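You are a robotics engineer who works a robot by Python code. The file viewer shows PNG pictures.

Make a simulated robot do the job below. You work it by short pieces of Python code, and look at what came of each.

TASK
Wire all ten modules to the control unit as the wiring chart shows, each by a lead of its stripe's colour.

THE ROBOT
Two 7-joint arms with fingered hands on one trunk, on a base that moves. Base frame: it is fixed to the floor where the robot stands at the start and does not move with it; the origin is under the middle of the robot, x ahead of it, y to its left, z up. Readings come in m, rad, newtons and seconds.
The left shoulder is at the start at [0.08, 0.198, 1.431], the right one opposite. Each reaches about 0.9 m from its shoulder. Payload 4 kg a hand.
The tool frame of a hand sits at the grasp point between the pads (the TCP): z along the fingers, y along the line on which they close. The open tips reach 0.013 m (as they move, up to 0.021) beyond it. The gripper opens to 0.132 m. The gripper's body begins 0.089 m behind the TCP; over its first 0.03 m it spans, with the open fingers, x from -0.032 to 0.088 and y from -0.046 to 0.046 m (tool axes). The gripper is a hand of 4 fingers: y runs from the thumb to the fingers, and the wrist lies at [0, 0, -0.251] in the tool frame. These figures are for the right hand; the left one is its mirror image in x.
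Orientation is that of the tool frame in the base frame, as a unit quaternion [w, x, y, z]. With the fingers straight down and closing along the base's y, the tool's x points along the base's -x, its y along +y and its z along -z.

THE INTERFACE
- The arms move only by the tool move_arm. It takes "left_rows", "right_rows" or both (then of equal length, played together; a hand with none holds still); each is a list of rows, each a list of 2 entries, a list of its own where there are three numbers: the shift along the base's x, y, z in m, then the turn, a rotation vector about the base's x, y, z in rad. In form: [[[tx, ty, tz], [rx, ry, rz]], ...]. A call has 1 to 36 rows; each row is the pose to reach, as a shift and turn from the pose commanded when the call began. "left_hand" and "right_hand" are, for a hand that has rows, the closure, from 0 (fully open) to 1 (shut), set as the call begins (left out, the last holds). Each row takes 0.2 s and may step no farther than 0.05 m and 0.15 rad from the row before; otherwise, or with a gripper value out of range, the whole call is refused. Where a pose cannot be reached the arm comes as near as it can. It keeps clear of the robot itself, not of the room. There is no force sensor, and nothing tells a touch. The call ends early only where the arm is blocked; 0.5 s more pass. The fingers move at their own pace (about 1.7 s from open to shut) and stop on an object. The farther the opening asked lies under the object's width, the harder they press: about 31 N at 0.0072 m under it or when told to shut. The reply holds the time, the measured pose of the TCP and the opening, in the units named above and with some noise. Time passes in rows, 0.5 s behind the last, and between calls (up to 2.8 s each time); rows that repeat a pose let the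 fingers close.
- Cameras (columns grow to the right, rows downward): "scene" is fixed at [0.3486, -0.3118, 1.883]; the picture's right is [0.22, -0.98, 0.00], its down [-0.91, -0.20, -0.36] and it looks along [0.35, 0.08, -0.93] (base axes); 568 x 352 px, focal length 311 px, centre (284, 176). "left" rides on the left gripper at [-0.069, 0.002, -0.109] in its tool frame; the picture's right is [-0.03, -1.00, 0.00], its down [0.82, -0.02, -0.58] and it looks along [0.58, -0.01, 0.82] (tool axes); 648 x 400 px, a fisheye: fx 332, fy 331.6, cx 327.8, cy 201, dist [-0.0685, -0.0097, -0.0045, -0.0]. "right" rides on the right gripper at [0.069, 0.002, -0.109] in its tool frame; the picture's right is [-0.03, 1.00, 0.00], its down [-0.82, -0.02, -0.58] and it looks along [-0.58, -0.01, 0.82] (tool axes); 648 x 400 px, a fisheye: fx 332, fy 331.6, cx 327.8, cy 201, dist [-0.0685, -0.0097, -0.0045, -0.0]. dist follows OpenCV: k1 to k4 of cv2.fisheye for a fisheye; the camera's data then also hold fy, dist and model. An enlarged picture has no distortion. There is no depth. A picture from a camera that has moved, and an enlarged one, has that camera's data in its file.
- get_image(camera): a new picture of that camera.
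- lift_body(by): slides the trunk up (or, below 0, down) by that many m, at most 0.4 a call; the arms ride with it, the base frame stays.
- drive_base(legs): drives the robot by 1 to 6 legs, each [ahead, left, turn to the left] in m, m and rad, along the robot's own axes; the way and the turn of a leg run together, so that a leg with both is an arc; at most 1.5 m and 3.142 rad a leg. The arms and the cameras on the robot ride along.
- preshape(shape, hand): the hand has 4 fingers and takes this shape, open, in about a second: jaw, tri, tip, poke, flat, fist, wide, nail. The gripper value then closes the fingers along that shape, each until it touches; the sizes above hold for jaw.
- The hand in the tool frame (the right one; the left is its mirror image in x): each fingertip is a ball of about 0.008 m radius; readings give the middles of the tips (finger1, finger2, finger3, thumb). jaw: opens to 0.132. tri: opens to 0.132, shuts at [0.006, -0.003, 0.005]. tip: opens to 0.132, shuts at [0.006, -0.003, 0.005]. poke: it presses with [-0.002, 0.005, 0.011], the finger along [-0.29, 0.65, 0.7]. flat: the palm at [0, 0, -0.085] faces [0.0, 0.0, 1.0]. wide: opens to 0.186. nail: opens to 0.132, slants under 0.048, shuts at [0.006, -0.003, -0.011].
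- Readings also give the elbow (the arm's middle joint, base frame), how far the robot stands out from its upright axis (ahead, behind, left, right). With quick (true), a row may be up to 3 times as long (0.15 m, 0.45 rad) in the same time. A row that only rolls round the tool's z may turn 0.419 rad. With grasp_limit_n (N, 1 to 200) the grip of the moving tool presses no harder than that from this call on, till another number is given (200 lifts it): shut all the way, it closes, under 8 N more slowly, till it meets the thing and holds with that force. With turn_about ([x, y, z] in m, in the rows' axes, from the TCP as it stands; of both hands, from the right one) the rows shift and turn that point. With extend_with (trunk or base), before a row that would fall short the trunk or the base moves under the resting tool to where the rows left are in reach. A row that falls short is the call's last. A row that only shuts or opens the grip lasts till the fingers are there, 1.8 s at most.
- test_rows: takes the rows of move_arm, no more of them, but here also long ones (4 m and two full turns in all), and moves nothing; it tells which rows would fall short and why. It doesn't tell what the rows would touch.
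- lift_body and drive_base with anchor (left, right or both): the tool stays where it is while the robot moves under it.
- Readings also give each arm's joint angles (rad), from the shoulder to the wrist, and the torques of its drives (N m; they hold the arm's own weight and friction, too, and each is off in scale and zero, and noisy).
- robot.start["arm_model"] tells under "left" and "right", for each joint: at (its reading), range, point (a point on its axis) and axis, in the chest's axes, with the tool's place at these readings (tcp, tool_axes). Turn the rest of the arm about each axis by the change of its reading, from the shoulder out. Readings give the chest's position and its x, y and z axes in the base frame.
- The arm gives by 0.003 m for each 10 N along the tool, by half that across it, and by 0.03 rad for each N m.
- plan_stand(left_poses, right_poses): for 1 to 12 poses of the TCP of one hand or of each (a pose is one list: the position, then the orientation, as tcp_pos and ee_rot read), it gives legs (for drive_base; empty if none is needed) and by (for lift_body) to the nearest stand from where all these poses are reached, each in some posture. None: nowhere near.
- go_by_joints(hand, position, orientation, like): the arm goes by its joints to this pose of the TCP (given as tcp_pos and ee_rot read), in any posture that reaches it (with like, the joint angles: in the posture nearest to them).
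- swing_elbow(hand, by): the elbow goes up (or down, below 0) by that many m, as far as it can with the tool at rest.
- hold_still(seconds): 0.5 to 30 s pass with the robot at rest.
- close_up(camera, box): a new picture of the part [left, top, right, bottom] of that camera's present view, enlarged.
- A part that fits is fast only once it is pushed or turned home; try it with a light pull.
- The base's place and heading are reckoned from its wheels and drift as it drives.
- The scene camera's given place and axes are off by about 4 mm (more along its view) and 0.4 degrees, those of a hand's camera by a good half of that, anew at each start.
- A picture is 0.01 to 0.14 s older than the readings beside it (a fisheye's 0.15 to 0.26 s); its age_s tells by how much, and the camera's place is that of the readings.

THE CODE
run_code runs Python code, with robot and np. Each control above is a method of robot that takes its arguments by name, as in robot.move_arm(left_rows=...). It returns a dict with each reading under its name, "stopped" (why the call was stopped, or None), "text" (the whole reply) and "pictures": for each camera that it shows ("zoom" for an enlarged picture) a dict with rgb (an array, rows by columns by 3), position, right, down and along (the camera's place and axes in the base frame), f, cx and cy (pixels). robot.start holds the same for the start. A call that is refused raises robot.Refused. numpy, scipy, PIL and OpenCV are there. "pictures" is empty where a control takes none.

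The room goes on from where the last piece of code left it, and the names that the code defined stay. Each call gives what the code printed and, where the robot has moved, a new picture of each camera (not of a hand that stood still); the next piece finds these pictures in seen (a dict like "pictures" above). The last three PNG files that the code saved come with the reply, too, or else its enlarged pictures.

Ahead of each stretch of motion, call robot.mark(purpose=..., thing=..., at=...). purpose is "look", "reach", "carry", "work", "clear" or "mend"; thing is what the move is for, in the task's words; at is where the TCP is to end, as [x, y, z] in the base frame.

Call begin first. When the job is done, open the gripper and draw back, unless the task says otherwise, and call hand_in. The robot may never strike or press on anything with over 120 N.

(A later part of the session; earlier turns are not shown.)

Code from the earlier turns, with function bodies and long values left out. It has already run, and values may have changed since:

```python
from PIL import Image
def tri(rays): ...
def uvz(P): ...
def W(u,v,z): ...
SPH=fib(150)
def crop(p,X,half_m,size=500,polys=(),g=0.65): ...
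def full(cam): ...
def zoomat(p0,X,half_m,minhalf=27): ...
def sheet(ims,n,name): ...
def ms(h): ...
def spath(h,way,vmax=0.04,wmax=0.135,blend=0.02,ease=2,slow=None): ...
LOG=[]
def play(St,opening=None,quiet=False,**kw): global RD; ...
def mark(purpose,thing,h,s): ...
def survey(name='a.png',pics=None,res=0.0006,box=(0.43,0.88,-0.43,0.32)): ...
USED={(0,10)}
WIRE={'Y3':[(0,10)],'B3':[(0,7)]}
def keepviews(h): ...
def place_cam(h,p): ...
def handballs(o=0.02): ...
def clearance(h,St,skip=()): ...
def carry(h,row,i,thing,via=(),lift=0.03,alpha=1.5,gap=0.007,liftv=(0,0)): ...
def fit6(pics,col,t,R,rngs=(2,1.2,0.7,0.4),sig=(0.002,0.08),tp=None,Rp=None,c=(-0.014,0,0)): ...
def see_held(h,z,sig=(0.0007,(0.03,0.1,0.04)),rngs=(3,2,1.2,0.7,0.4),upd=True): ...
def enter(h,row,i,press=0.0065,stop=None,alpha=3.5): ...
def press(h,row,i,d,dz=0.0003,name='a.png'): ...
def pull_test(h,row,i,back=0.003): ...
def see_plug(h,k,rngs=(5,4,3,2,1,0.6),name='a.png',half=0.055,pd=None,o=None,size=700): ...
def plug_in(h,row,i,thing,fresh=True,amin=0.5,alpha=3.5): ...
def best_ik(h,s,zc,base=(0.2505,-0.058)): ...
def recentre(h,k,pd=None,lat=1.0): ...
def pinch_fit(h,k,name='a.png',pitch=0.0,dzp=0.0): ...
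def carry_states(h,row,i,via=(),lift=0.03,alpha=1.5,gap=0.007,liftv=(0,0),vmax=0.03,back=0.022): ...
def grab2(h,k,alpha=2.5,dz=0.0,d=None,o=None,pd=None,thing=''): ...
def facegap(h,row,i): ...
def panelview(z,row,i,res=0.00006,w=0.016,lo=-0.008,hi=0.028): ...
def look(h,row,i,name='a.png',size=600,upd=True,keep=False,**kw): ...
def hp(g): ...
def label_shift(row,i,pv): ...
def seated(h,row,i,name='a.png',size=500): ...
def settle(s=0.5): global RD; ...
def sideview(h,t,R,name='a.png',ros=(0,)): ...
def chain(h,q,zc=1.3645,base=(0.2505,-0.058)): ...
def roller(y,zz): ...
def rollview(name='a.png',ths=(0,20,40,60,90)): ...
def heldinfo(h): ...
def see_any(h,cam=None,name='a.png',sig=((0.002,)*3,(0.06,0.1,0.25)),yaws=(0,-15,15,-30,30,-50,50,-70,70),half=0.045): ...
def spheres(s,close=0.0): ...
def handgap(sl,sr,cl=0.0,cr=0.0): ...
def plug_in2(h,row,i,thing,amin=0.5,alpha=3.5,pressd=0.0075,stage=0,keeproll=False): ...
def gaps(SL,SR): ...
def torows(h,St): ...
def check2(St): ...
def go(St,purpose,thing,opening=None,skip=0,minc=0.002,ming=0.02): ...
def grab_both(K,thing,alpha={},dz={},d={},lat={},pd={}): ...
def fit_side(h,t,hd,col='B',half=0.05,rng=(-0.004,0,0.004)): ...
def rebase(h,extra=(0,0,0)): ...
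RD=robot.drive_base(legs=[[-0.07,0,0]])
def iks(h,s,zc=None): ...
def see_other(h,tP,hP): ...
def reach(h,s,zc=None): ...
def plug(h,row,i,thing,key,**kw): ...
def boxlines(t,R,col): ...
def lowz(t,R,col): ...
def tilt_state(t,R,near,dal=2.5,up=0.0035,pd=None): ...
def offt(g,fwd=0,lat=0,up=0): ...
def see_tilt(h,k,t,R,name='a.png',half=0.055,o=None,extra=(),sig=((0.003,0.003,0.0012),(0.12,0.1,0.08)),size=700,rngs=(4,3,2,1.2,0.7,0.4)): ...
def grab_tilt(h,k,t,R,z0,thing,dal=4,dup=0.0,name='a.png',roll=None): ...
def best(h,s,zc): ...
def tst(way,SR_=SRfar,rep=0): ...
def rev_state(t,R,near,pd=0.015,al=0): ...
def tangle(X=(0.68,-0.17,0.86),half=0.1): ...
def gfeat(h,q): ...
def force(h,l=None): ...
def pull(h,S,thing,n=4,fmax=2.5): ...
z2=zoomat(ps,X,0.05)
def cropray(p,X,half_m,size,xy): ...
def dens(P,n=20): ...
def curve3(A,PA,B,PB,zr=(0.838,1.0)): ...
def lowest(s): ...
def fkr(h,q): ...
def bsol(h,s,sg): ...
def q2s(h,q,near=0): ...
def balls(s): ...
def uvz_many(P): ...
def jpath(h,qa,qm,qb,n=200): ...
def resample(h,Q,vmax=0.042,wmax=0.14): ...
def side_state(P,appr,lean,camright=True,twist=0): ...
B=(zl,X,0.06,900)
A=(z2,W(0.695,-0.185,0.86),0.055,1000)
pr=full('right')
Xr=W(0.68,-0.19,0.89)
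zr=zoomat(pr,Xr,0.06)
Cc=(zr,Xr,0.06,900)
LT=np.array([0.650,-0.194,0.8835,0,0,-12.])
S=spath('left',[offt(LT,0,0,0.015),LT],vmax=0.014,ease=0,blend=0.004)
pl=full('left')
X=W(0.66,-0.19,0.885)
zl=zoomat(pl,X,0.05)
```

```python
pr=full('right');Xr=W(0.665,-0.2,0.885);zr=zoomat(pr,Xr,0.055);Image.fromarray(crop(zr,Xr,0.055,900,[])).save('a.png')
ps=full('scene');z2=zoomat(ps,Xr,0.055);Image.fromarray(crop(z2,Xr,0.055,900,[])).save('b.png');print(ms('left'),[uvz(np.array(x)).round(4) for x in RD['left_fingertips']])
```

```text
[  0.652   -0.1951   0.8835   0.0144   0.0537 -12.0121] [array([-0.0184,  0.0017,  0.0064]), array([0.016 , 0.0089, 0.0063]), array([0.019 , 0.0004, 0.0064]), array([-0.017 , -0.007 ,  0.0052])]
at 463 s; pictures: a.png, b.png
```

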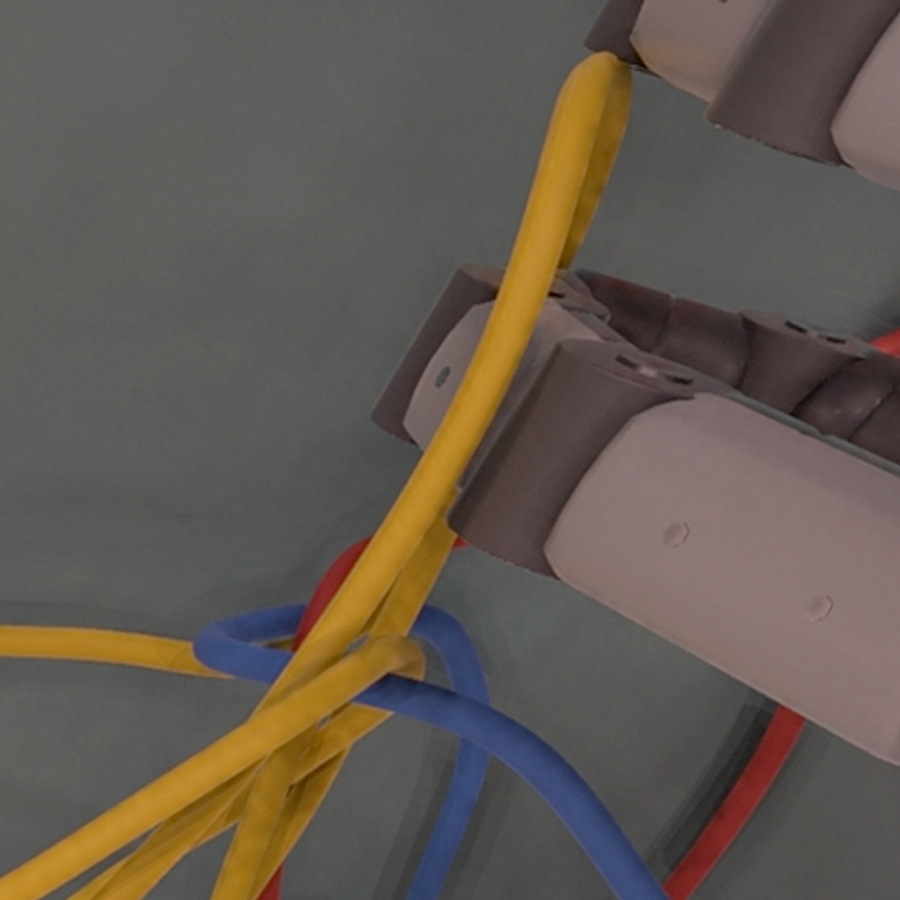

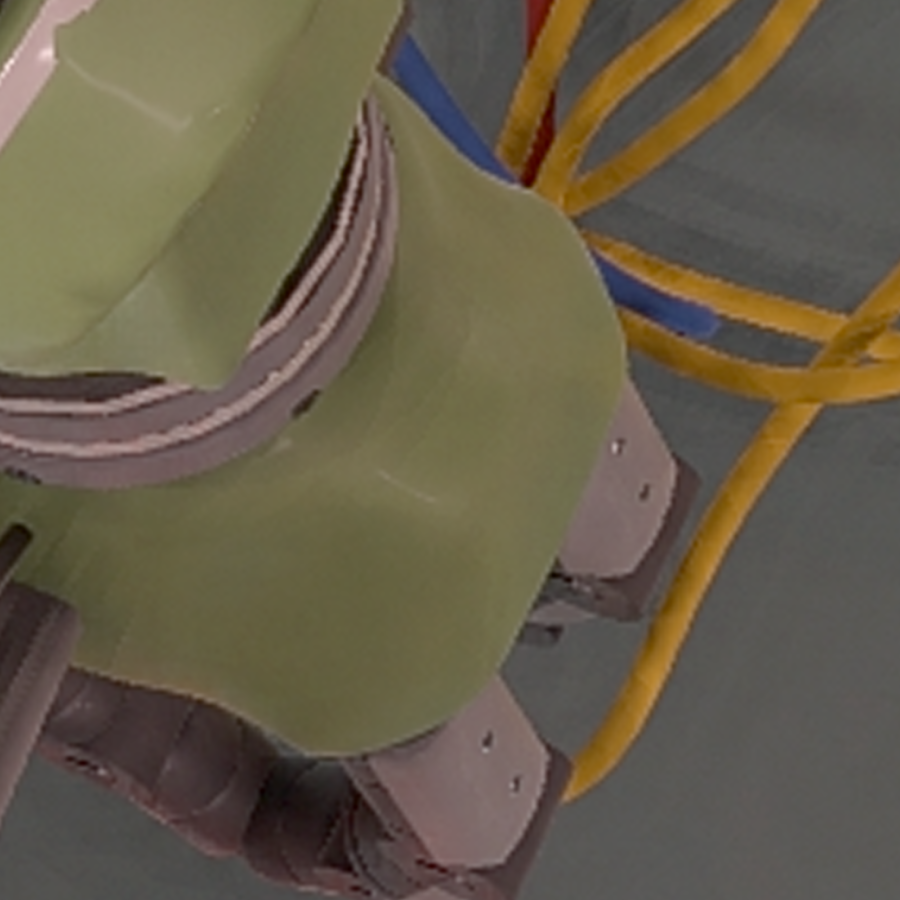

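```python
B=(zl,W(0.66,-0.19,0.885),0.05,700);Cc=(zr,Xr,0.055,900)
print('Y1');curve3(B,[(200,155),(250,185),(288,235),(312,345),(320,450),(330,560)],Cc,[(600,65),(620,100),(600,180),(570,265),(500,410),(430,555),(395,630),(330,740),(270,800),(235,900)])
print('Y1 right');curve3((z2,Xr,0.055,900),[(580,785),(630,720),(700,570),(780,420)],Cc,[(600,65),(570,110),(540,230),(490,380),(420,500),(330,630),(260,720),(100,890)])
```

```text
Y1
   (200, 155) [array([ 0.6278, -0.209 ,  0.8902])]
   (250, 185) [array([ 0.6336, -0.2038,  0.8863])]
   (288, 235) [array([ 0.6421, -0.1994,  0.8841])]
   (312, 345) [array([ 0.661 , -0.1958,  0.8839])]
   (320, 450) [array([ 0.6808, -0.1938,  0.8856])]
   (330, 560) [array([ 0.7106, -0.1921,  0.8828])]
Y1 right
   (580, 785) [array([ 0.6273, -0.2308,  0.9155])]
   (630, 720) [array([ 0.6348, -0.233 ,  0.9239])]
   (700, 570) [array([ 0.6527, -0.2333,  0.9314])]
   (780, 420) [array([ 0.6727, -0.2347,  0.9327])]
at 463 s; pictures: none, as the robot has not moved
```

```python
print(np.round(RD['left_fingertips'],4),RD['left_width'])
holdL=np.array([0.672,-0.125,0.972,0,0,-25.])
S=spath('left',[LT+[0,0.004,0.025,0,0,-2],holdL],vmax=0.02)
ok=go({'left':S},'mend','slack loop of the ARM cord: hold it aside');settle();print(force('left'))
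C=survey('a.png',res=0.0004,box=(0.52,0.88,-0.40,0.02))
```

```text
[[-0.0176  0.0057  0.0064]
 [ 0.0176  0.0052  0.0063]
 [ 0.0186 -0.0037  0.0064]
 [-0.0181 -0.0031  0.0052]] 0.0002
left t=467.5 [ 0.6735 -0.1248  0.9707] [  0.2  -0.3 -24.9] err mm [ 1.5  0.2 -1.3] deg [ 0.2 -0.3  0.1] w=0.2 q [-0.38 -0.01  0.69  1.36  2.7   2.33  1.25]
[ 0.1  0.8 -0.1]
0 R [0.7092 0.1978] 129 n 33 area 492
1 R [ 0.5881 -0.1213] -176 n 75 area 417
2 R [ 0.5876 -0.0492] 136 n 73 area 434
3 R [ 0.5699 -0.2735] -86 n 53 area 440
4 R [ 0.539  -0.2723] -87 n 57 area 434
5 R [0.522 0.03 ] 104 n 60 area 427
6 R [0.4879 0.0214] 104 n 47 area 434
7 B [ 0.8474 -0.0253] 0 n 30 area 218
8 B [ 0.8585 -0.0796] 1 n 50 area 223
9 B [ 0.8499 -0.1339] 1 n 36 area 228
10 Y [ 0.8475 -0.2412] -4 n 18 area 222
11 Y [ 0.8475 -0.2937] 0 n 20 area 290
12 Y [ 0.8101 -0.1683] -12 n 26 area 405
13 Y [ 0.7373 -0.2182] -32 n 27 area 254
at 470 s; pictures: scene, left, a.png
```

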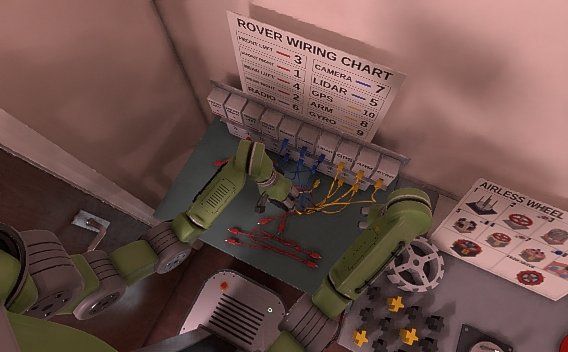

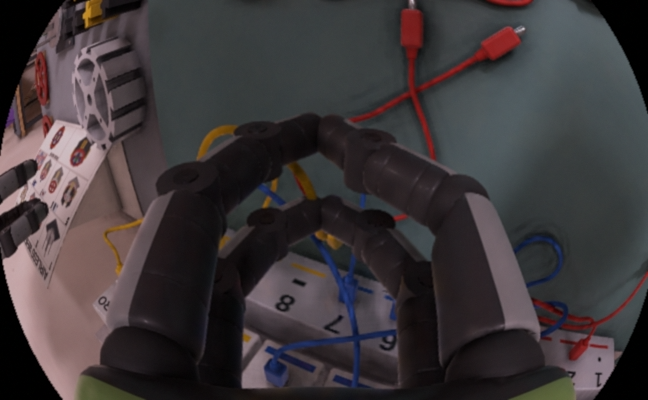

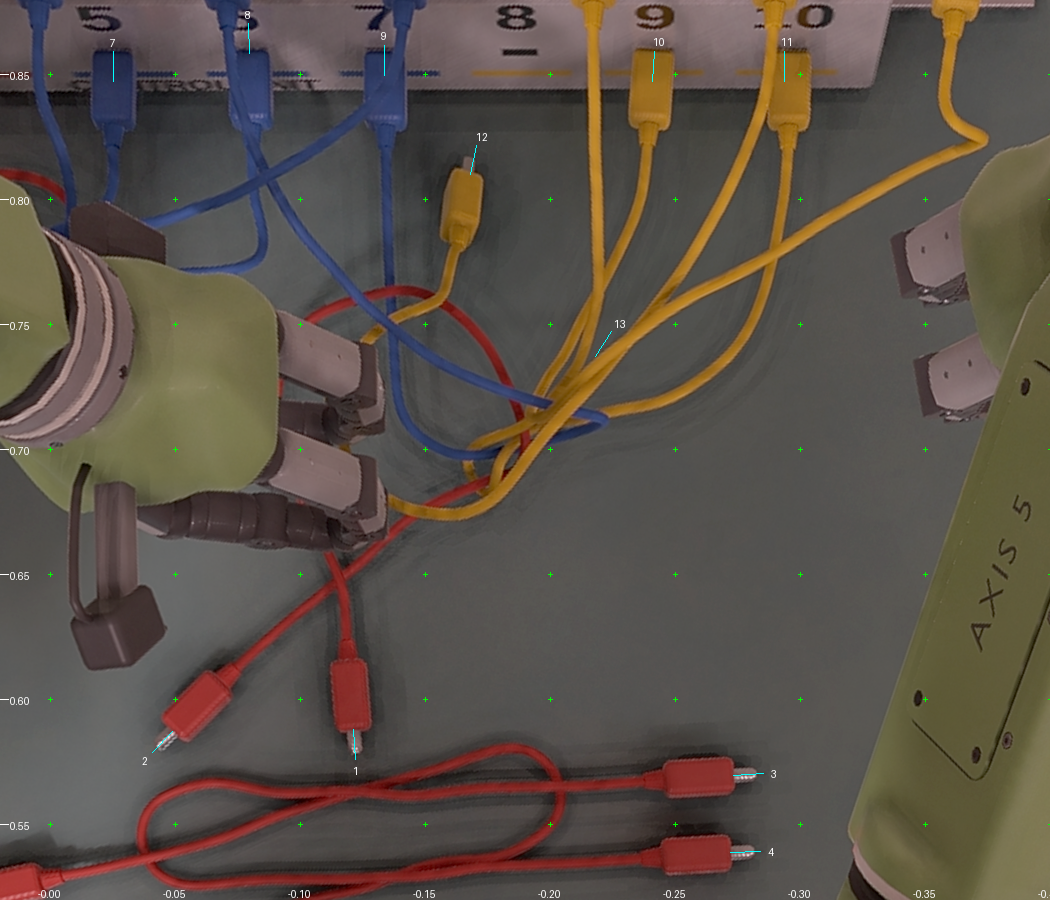

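```python
USED.discard((0,8));WIRE['Y1']=[(1,9)]
ps=full('scene');X=W(0.79,-0.17,0.87);z2=zoomat(ps,X,0.05);Image.fromarray(crop(z2,X,0.05,800,[])).save('a.png')
pr=full('right');Xr=W(0.74,-0.17,0.90);zr=zoomat(pr,Xr,0.1);Image.fromarray(crop(zr,Xr,0.1,1000,[])).save('b.png')
pl=full('left');Xl=W(0.74,-0.16,0.90);zl=zoomat(pl,Xl,0.08);Image.fromarray(crop(zl,Xl,0.08,900,[])).save('c.png');print([force('left',l) for l in LOG[-3:]])
```

```text
[array([-0.5,  0.3,  0. ]), array([-0.2,  0.9,  0. ]), array([ 0.1,  0.8, -0.1])]
at 474 s; pictures: a.png, b.png, c.png
```

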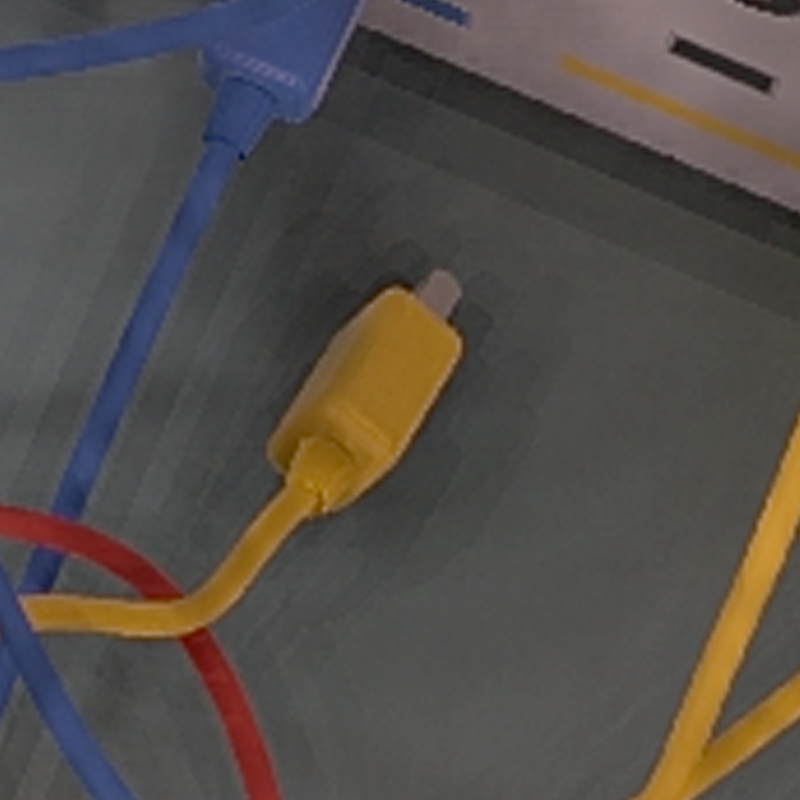

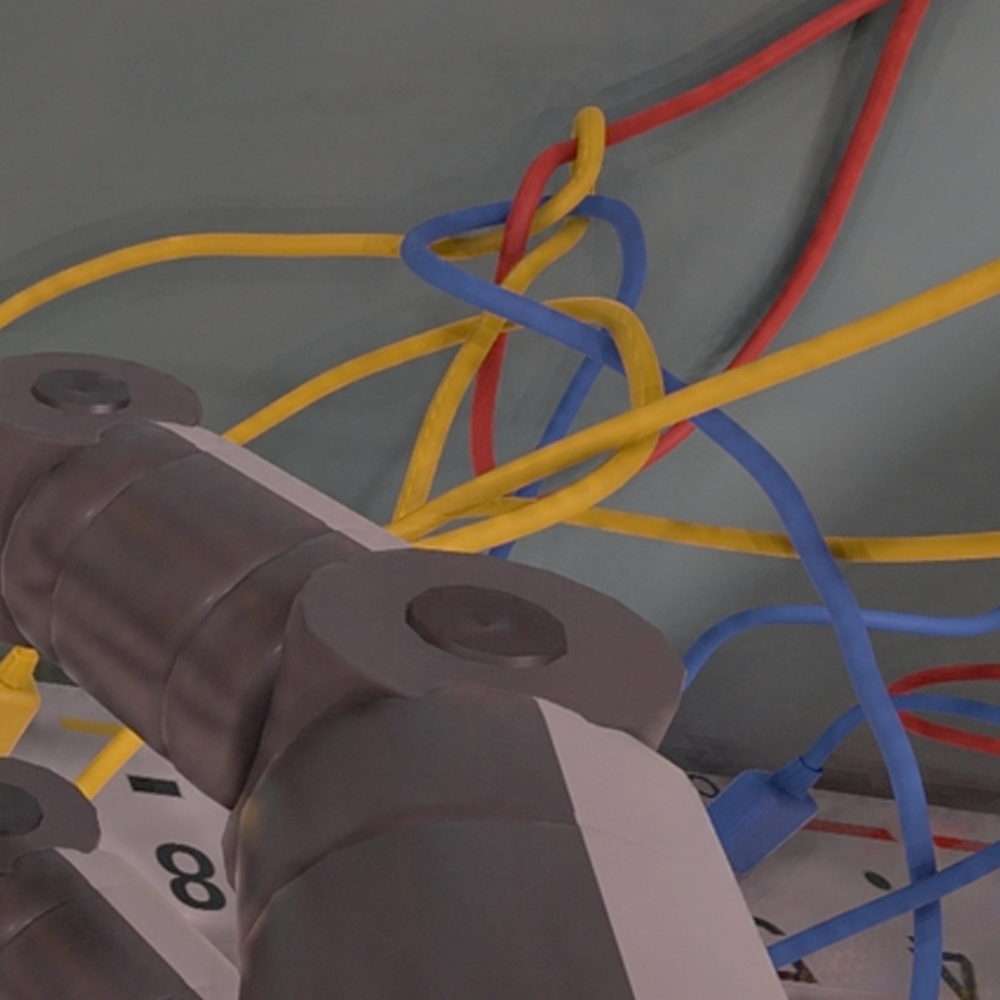

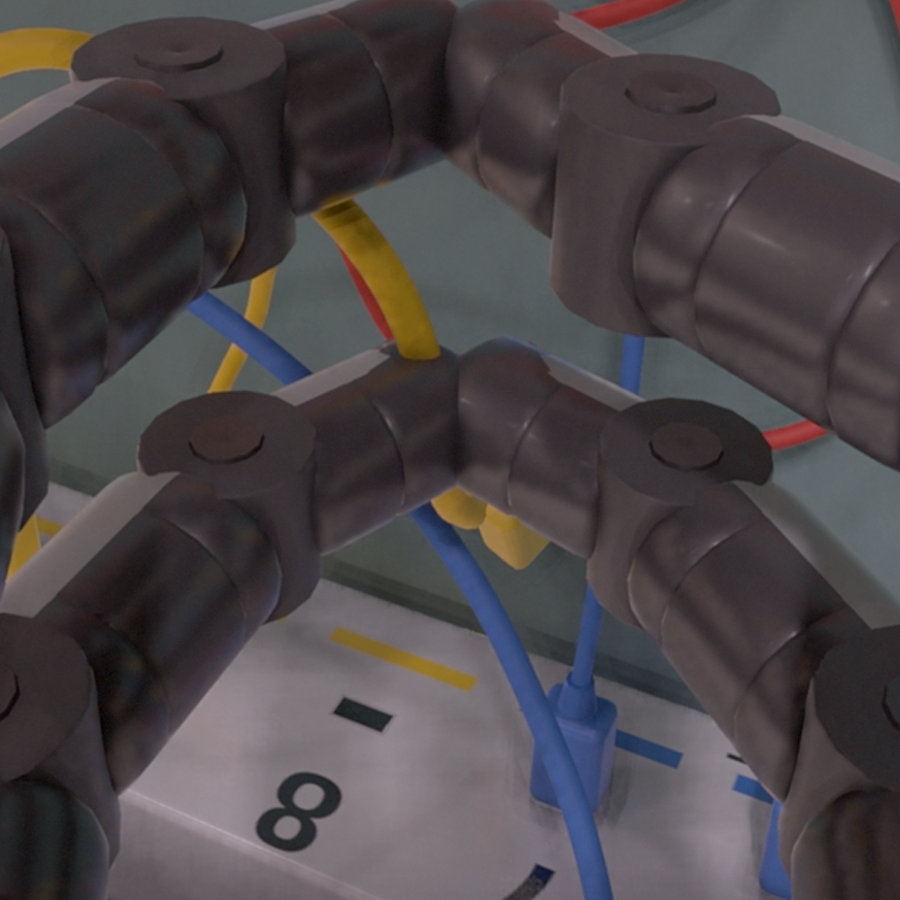

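```python
Xs=W(0.69,-0.185,0.875);z2=zoomat(ps,Xs,0.04);Image.fromarray(crop(z2,Xs,0.04,900,[])).save('a.png')
zr=zoomat(pr,Xs,0.04);Image.fromarray(crop(zr,Xs,0.04,900,[])).save('b.png');print(uvz(pr['position']))
```

```text
[ 0.6065 -0.3855  1.1443]
at 476 s; pictures: a.png, b.png
```

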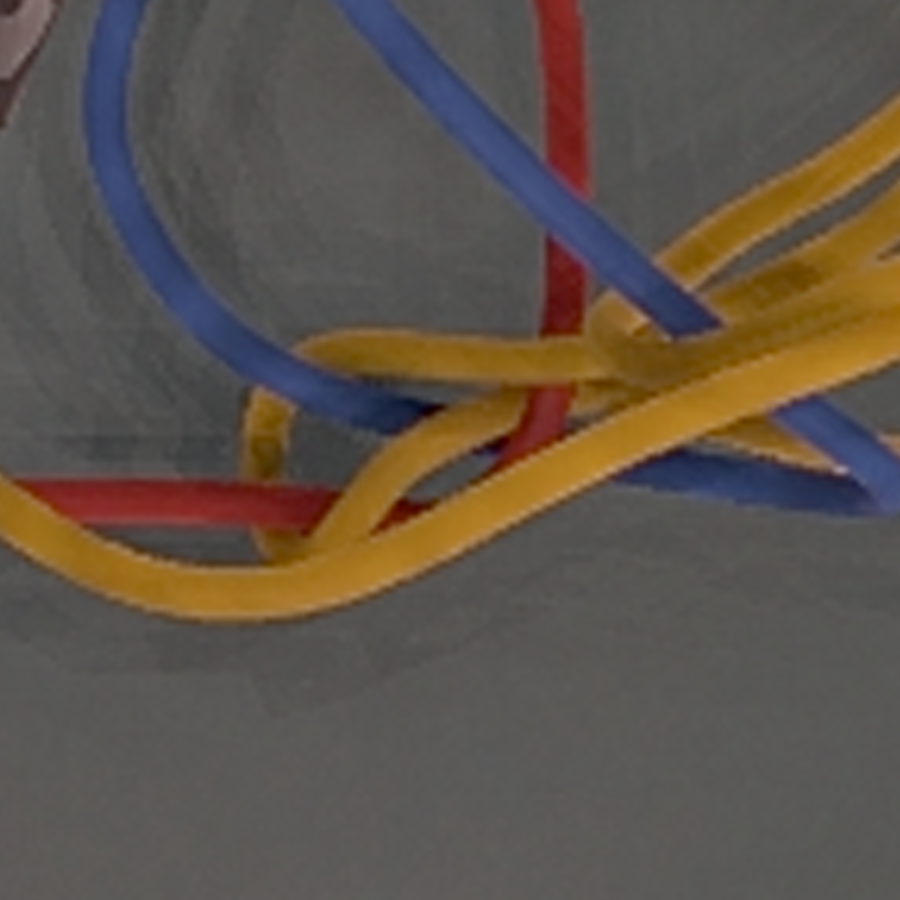

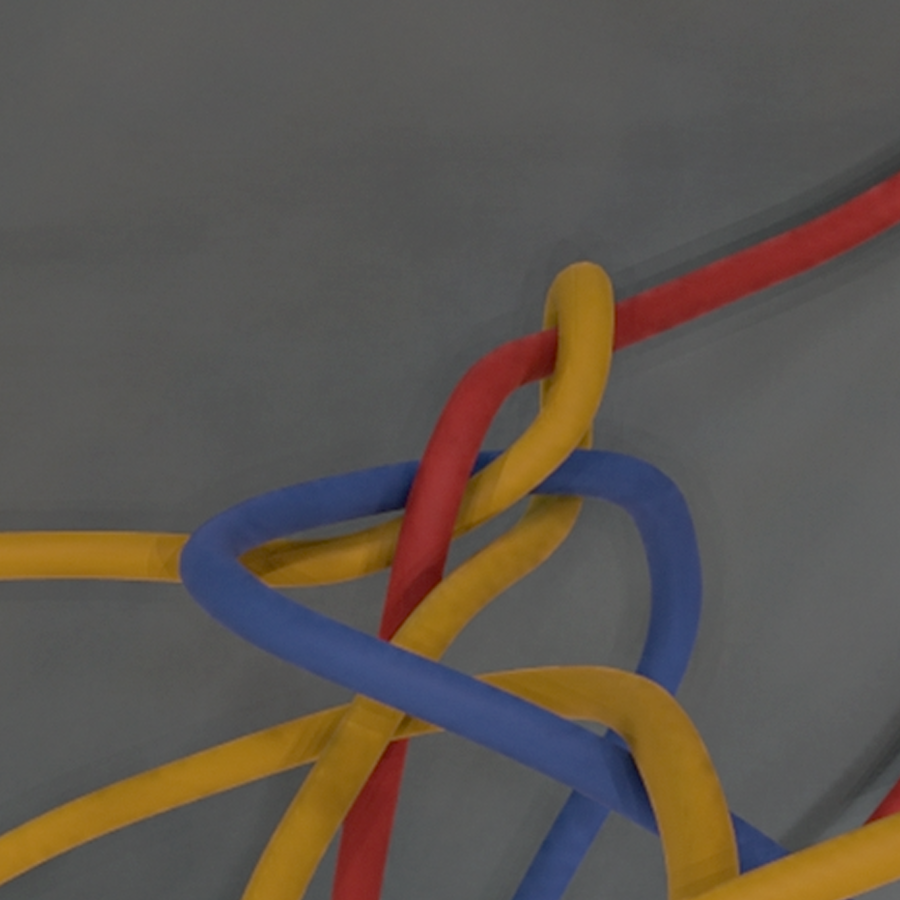

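```python
A=(z2,Xs,0.04,900);Cc=(zr,Xs,0.04,900)
print('R4');curve3(Cc,[(750,275),(620,325),(540,355),(495,378),(460,425),(435,490),(415,600),(378,770),(355,890)],A,[(0,497),(200,503),(320,512),(410,512),(460,495),(500,465),(540,425),(560,350),(563,280),(565,180),(558,0)])
print('Y3 low');curve3(Cc,[(575,290),(587,330),(575,400),(530,460),(460,505),(390,545),(260,565)],A,[(265,440),(270,520),(290,548),(335,535),(385,470),(450,425),(520,405),(600,397),(750,425),(900,455)])
print('B3');curve3(Cc,[(670,560),(640,485),(560,472),(400,487),(260,520),(210,560),(260,615),(400,680),(600,770)],A,[(105,100),(130,230),(210,325),(300,385),(420,420),(620,465),(850,497),(900,490),(800,410),(690,315),(560,210),(370,10)])
print('Y3 up');curve3(Cc,[(550,530),(470,585),(410,650),(330,770)],A,[(265,420),(300,360),(360,348),(480,362),(590,362),(780,275),(900,200)])
print('Y2',[uvz(tri([cropray(*A,a),cropray(*Cc,b)])[0]).round(4) for a,b in [((612,345),(620,700))]])
```

```text
R4
   (750, 275) [array([ 0.6759, -0.1543,  0.8563])]
   (620, 325) [array([ 0.6799, -0.1699,  0.8654])]
   (540, 355) [array([ 0.6822, -0.1789,  0.8702])]
   (495, 378) [array([ 0.6838, -0.1843,  0.8739])]
   (460, 425) [array([ 0.6867, -0.1882,  0.8787])]
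   (435, 490) [array([ 0.6906, -0.1908,  0.8842])]
   (415, 600) [array([ 0.698 , -0.1908,  0.8901])]
   (378, 770) [array([ 0.7126, -0.185 ,  0.8913])]
   (355, 890) [array([ 0.7245, -0.1792,  0.8908])]
Y3 low
   (575, 290) []
   (587, 330) [array([ 0.6811, -0.172 ,  0.8647]), array([ 0.6787, -0.1786,  0.8733])]
   (575, 400) [array([ 0.6826, -0.1803,  0.8794])]
   (530, 460) [array([ 0.6873, -0.1829,  0.8821])]
   (460, 505) [array([ 0.692 , -0.1866,  0.8826])]
   (390, 545) [array([ 0.6954, -0.1925,  0.8853])]
   (260, 565) [array([ 0.6991, -0.2026,  0.8853])]
B3
   (670, 560) [array([ 0.6995, -0.1498,  0.8644]), array([ 0.6824, -0.1928,  0.9154])]
   (640, 485) [array([ 0.6883, -0.1704,  0.8802]), array([ 0.6881, -0.1709,  0.8809])]
   (560, 472) [array([ 0.694 , -0.1641,  0.8624]), array([ 0.6904, -0.1733,  0.8741])]
   (400, 487) [array([ 0.692 , -0.1915,  0.8808])]
   (260, 520) [array([ 0.6937, -0.2084,  0.8902])]
   (210, 560) [array([ 0.6937, -0.2181,  0.9012])]
   (260, 615) [array([ 0.6916, -0.2225,  0.9169])]
   (400, 680) [array([ 0.6908, -0.2162,  0.9269])]
   (600, 770) [array([ 0.6896, -0.2076,  0.9399])]
Y3 up
   (550, 530) [array([ 0.694 , -0.174 ,  0.8783])]
   (470, 585) [array([ 0.6954, -0.188 ,  0.8913])]
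   (410, 650) [array([ 0.6984, -0.1963,  0.9003])]
   (330, 770) [array([ 0.7051, -0.2048,  0.9114])]
Y2 [array([ 0.6908, -0.1958,  0.9236])]
at 476 s; pictures: none, as the robot has not moved
```

```python
AP=np.array([0.6755,-0.174,0.866,0,10,28.]);preA=offt(AP,0,0,0.035);print(lowest(AP),reach('right',AP))
SR=spath('right',[(0.655,-0.29,1.0,4,10,18),offt(AP,-0.015,0,0.065),preA],vmax=0.035)
hl=np.array([0.695,-0.11,0.985,0,0,-25.]);print(np.linalg.norm(hl[:3]-[0.804,-0.284,0.99]))
SL=spath('left',[hl],vmax=0.02)
print(check2({'right':np.r_[SR,[AP]],'left':SL}).split('\n')[0],gaps(SL,np.r_[SR,[AP]]))
ok=go({'right':SR,'left':SL},'reach','eye of the GPS cord, to free the red lead',{'right':0.018})
if ok:
    settle();ps=full('scene');pr=full('right');Xs=W(0.682,-0.178,0.87)
    z2=zoomat(ps,Xs,0.035);Image.fromarray(crop(z2,Xs,0.035,800,[])).save('a.png')
    zr=zoomat(pr,Xs,0.035);Image.fromarray(crop(zr,Xs,0.035,800,[(W(*offt(AP,0,s*0.0174,0)[:3])+0.0084*SPH,(255,255,255),True) for s in (1,-1)])).save('b.png')
```

```text
0.8425104540653199 None
0.20538256985440614
right hand would fall short: row 10 (row 10: joint 3, 5 at its end (1 is at the shoulder); short by 0.014 m and 0.017 rad; another posture of the arm reaches the last pose; with extend_with the robot looks for a place from which the rows are in reach) 0.037
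right t=481.6 [ 0.6698 -0.1898  0.8956] [ 0.4  9.7 27.7] err mm [-0.3  0.6 -0.8] deg [ 0.4 -0.3 -0.3] w=17.4 q [ 0.16 -0.22  0.54  1.55  2.88  2.2   0.72]
left t=481.6 [ 0.696  -0.1096  0.9848] [  0.1  -0.2 -24.9] err mm [ 1.   0.4 -0.2] deg [ 0.1 -0.2  0.1] w=0.2 q [-0.33  0.    0.81  1.22  2.69  2.35  1.19]
at 483 s; pictures: scene, right, left, a.png, b.png
```

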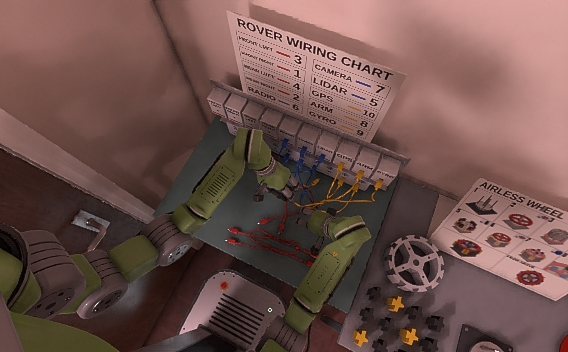

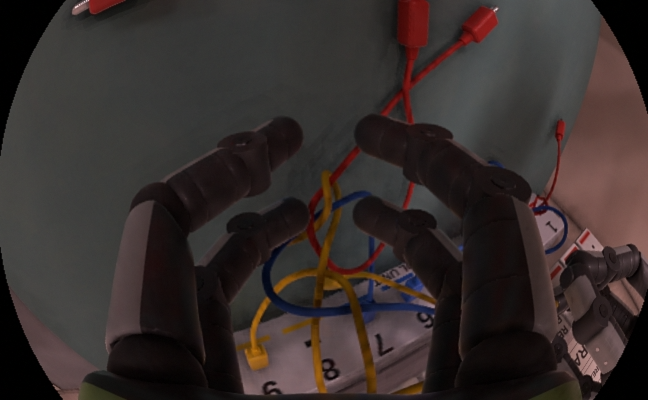

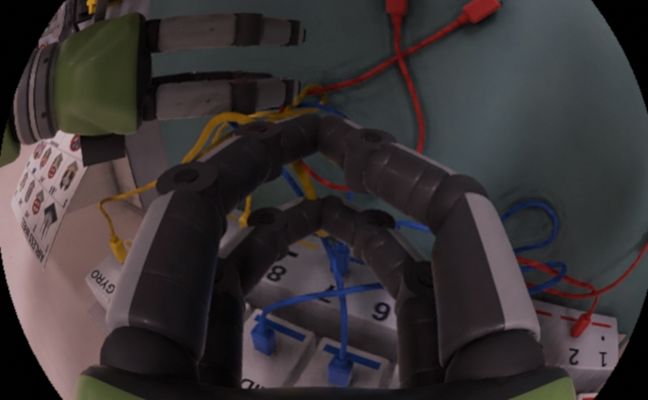

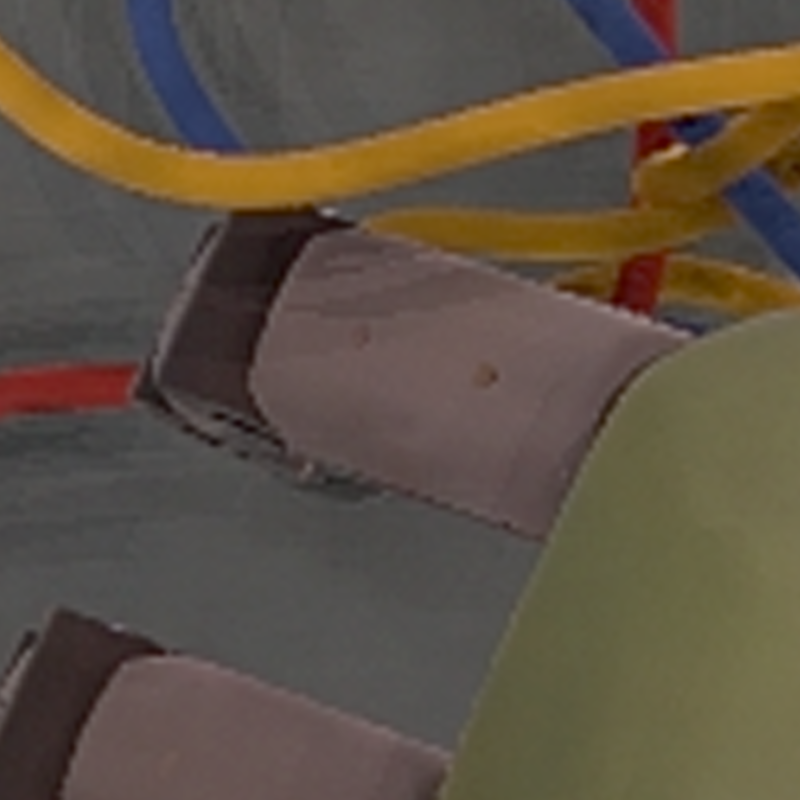

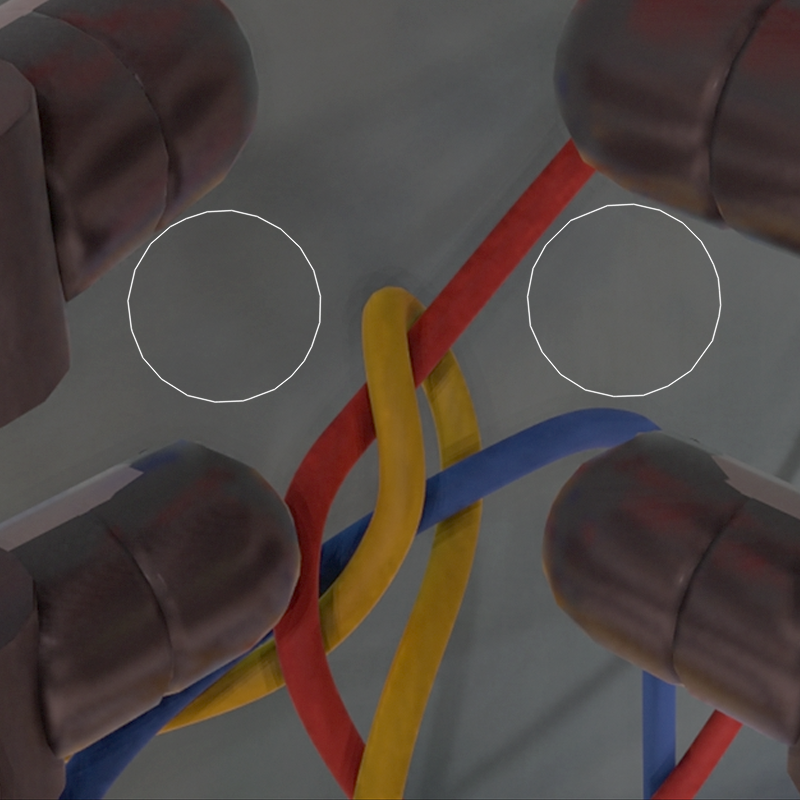

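```python
pl=full('left');zl=zoomat(pl,Xs,0.035);Image.fromarray(crop(zl,Xs,0.035,800,[])).save('a.png');print(uvz(pl['position']),uvz(pr['position']))
```

```text
[ 0.6098 -0.0643  1.0862] [ 0.5699 -0.2422  0.9785]
at 485 s; pictures: a.png
```

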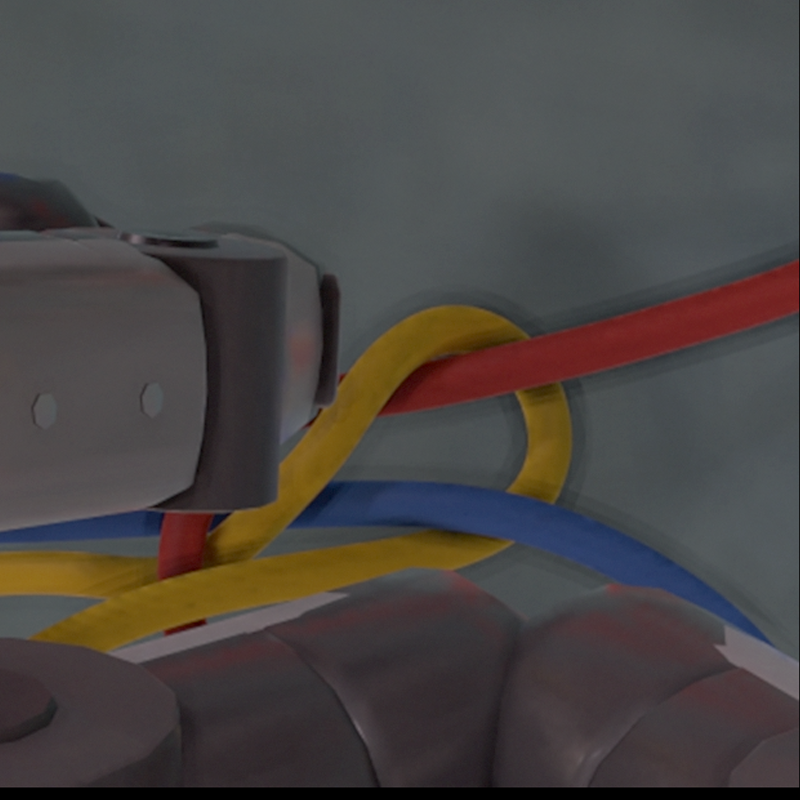

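```python
B=(zl,Xs,0.035,800);Cc=(zr,Xs,0.035,800)
print('Y3 top');top=curve3(Cc,[(392,305),(388,340),(392,400),(400,470),(395,530),(365,590),(330,622)],B,[(545,420),(530,360),(480,328),(440,328),(395,360),(345,420),(295,485),(240,545),(180,575),(0,575)])
print('Y3 bottom');curve3(Cc,[(435,360),(455,420),(458,500),(440,580),(405,690)],B,[(500,338),(535,375),(548,430),(540,490),(490,540),(380,560),(200,595),(60,645)])
print('R4');curve3(Cc,[(560,180),(480,275),(425,350),(350,420),(312,490),(305,560),(303,640)],B,[(800,288),(650,335),(530,365),(400,392),(330,402),(250,430),(200,480),(183,540),(185,625)])
print('B3');curve3(Cc,[(600,425),(520,455),(450,492),(345,550)],B,[(750,640),(650,570),(540,520),(430,503),(320,505),(100,525),(0,530)])
print(ms('right'))
```

```text
Y3 top
   (392, 305) [array([ 0.6843, -0.1712,  0.8557]), array([ 0.6772, -0.1755,  0.8632])]
   (388, 340) [array([ 0.6779, -0.1777,  0.8667])]
   (392, 400) [array([ 0.6804, -0.1795,  0.8713])]
   (400, 470) [array([ 0.6838, -0.1811,  0.8763])]
   (395, 530) [array([ 0.6872, -0.1829,  0.8794])]
   (365, 590) [array([ 0.6915, -0.1864,  0.8811])]
   (330, 622) [array([ 0.6943, -0.1897,  0.8811])]
Y3 bottom
   (435, 360) [array([ 0.6885, -0.1685,  0.86  ])]
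   (455, 420) [array([ 0.692 , -0.1688,  0.865 ])]
   (458, 500) [array([ 0.6937, -0.1726,  0.8729])]
   (440, 580) [array([ 0.694 , -0.1788,  0.8809])]
   (405, 690) [array([ 0.6949, -0.187 ,  0.89  ])]
R4
   (560, 180) [array([ 0.6747, -0.1538,  0.8554])]
   (480, 275) [array([ 0.6785, -0.1652,  0.861 ])]
   (425, 350) [array([ 0.6806, -0.1736,  0.8663])]
   (350, 420) [array([ 0.6827, -0.1827,  0.8698])]
   (312, 490) [array([ 0.6846, -0.1886,  0.8746])]
   (305, 560) [array([ 0.6874, -0.1914,  0.8794])]
   (303, 640) [array([ 0.6933, -0.193 ,  0.8827])]
B3
   (600, 425) [array([ 0.6916, -0.1567,  0.8715])]
   (520, 455) [array([ 0.6889, -0.1675,  0.8744])]
   (450, 492) [array([ 0.6892, -0.1754,  0.8757])]
   (345, 550) [array([ 0.6912, -0.1861,  0.8765])]
[ 0.6698 -0.1898  0.8957  0.3647  9.7013 27.6558]
at 485 s; pictures: none, as the robot has not moved
```

```python
AP=np.array([0.675,-0.1762,0.8645,0,6,15.])
S=spath('right',[offt(AP,-0.008,0,0.012),offt(AP,-0.006,0,0.001),AP],vmax=0.012,ease=0,blend=0.003)
ok=go({'right':S},'reach','eye of the GPS cord, to free the red lead');settle();print(force('right'))
pr=full('right');Xs=W(*AP[:3]);zr=zoomat(pr,Xs,0.03);Image.fromarray(crop(zr,Xs,0.03,800,[(W(*ms('right')[:3])+0.0022*SPH,(0,255,0),True)])).save('b.png')
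pl=full('left');zl=zoomat(pl,Xs,0.03);Image.fromarray(crop(zl,Xs,0.03,800,[(W(*ms('right')[:3])+0.0022*SPH,(0,255,0),True)])).save('a.png')
```

```text
right t=488.9 [ 0.6728 -0.1763  0.8644] [ 0.3  5.5 14.9] err mm [-2.2 -0.1 -0.1] deg [ 0.3 -0.5 -0.1] w=17.4 q [-0.04 -0.17  0.52  1.49  2.66  2.15  0.9 ]
[ 0.4  0.5 -1.5]
at 491 s; pictures: scene, right, b.png, a.png
```

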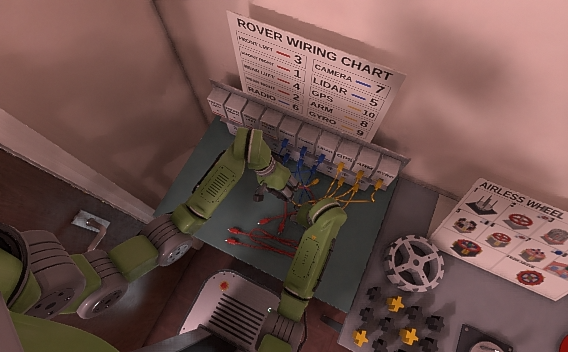

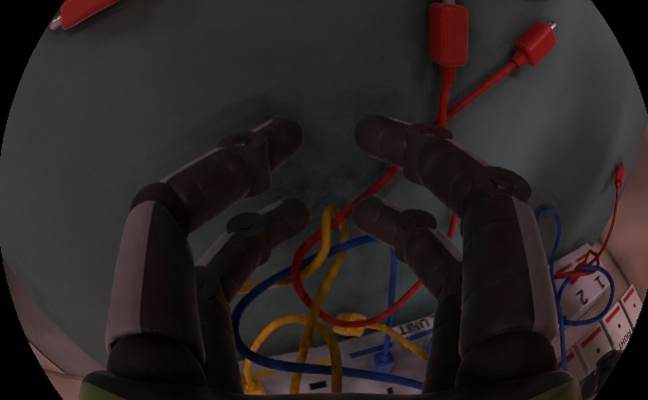

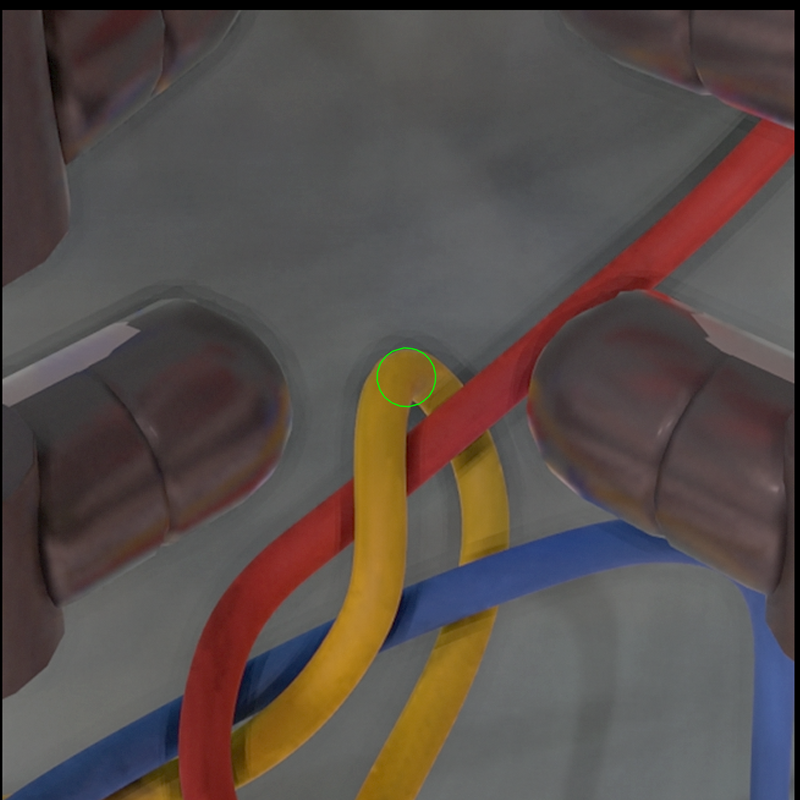

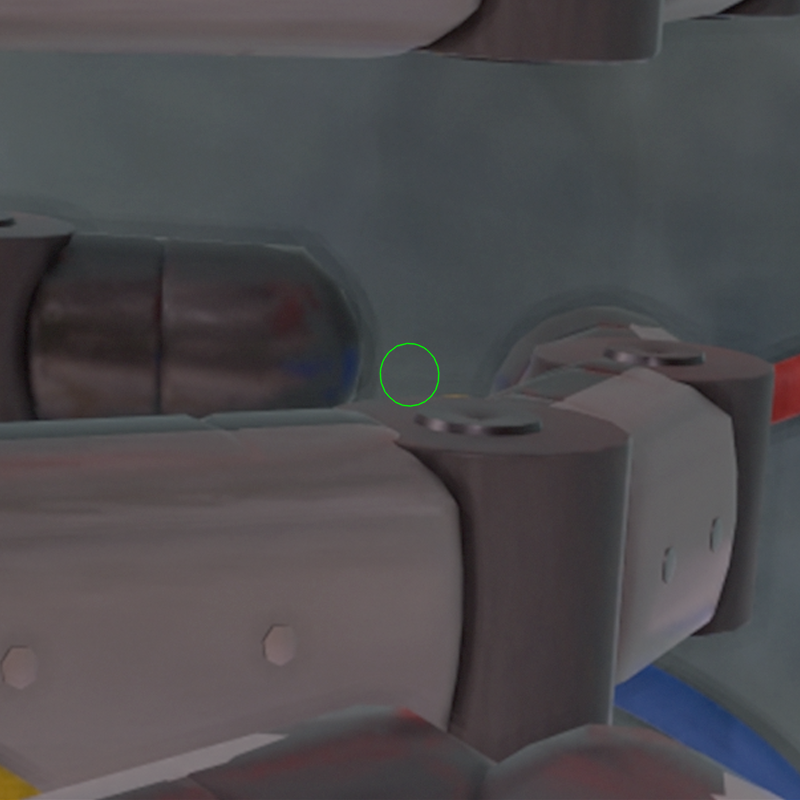

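```python
AP2=AP+[0.0035,0.0003,-0.0012,0,0,0];mark('reach','eye of the GPS cord, to free the red lead','right',AP2)
play({'right':[AP2,AP2]},quiet=True);play({'right':[AP2]*3},{'right':0.0015});settle();print(force('right'),np.round(RD['right_fingertips'],4),RD['right_width'])
pr=full('right');Xs=W(*AP[:3]);zr=zoomat(pr,Xs,0.03);Image.fromarray(crop(zr,Xs,0.03,800,[(W(*ms('right')[:3])+0.0022*SPH,(0,255,0),True)])).save('b.png')
pl=full('left');zl=zoomat(pl,Xs,0.03);Image.fromarray(crop(zl,Xs,0.03,800,[(W(*ms('right')[:3])+0.0022*SPH,(0,255,0),True)])).save('a.png')
```

```text
right t=493.4 [ 0.6767 -0.175   0.8635] [ 0.3  5.7 14.9] err mm [-1.8  0.9  0.2] deg [ 0.3 -0.3 -0.1] w=0.0 q [-0.04 -0.16  0.51  1.48  2.66  2.14  0.9 ]
[ 0.4  0.7 -1.9] [[ 0.0178  0.0067  0.0068]
 [-0.0173  0.0049  0.0058]
 [-0.0182 -0.0031  0.0055]
 [ 0.0173 -0.0012  0.005 ]] 0.0
at 495 s; pictures: scene, right, b.png, a.png
```

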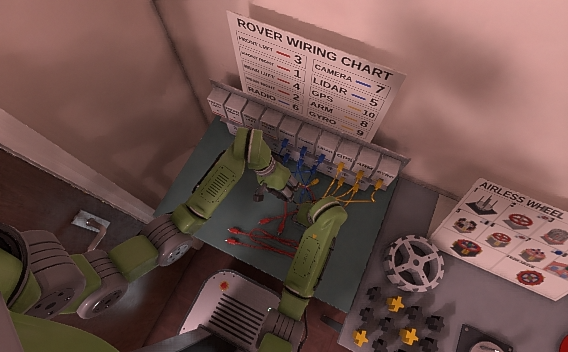

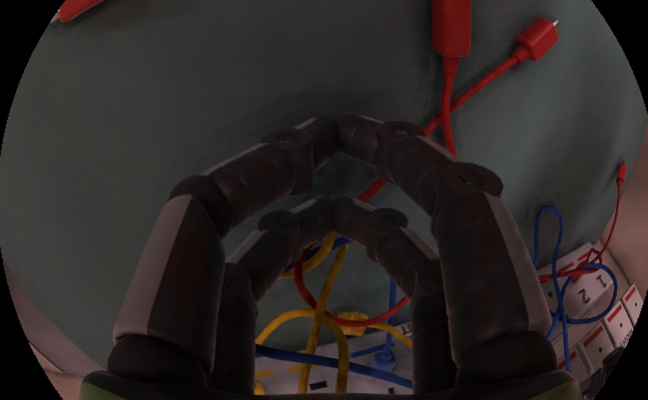

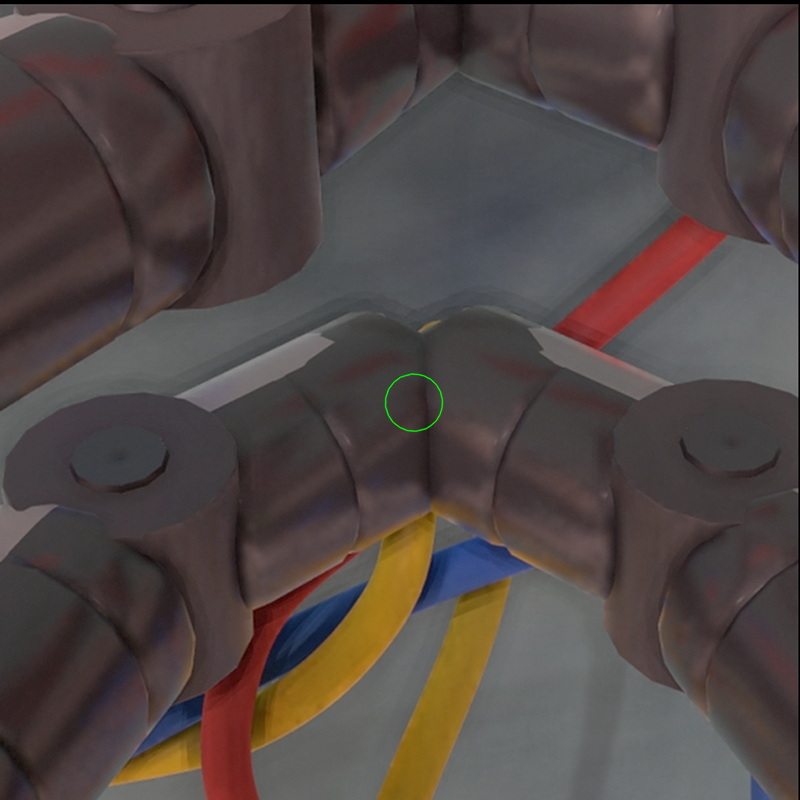

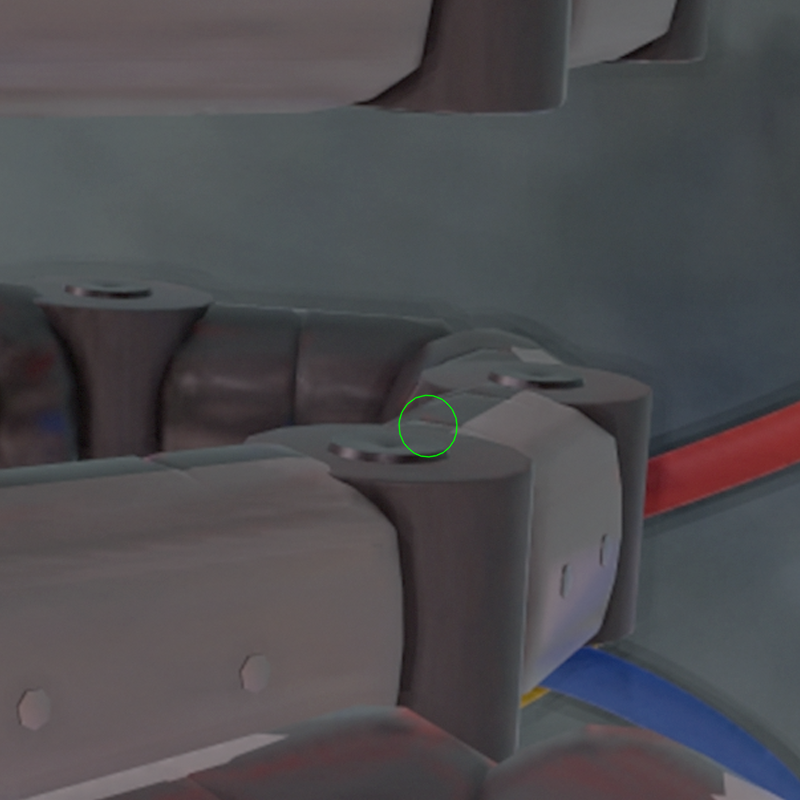

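```python
def views(X,half=0.06,cams=('scene','left','right'),size=660,name='a.png'):
    X=W(*X);ims=[];out={}
    for cam in cams:
        p=full(cam);z=zoomat(p,X,half)
        if z is not None: ims.append(crop(z,X,half,size,[]));out[cam]=(z,X,half,size)
    sheet(ims,len(ims),name);return out
S=spath('right',[AP2+[-0.018,-0.018,0.014,0,2,-5]],vmax=0.01)
pull('right',S,'eye of the GPS cord, to free the red lead',n=6,fmax=4);settle();V_=views((0.68,-0.19,0.88),0.05)
```

```text
[ 0.66  -0.194  0.877] [ 0.2 -0.3 -1.1] [ 1.1  0.1 -0.2]
at 501 s; pictures: scene, right, a.png
```

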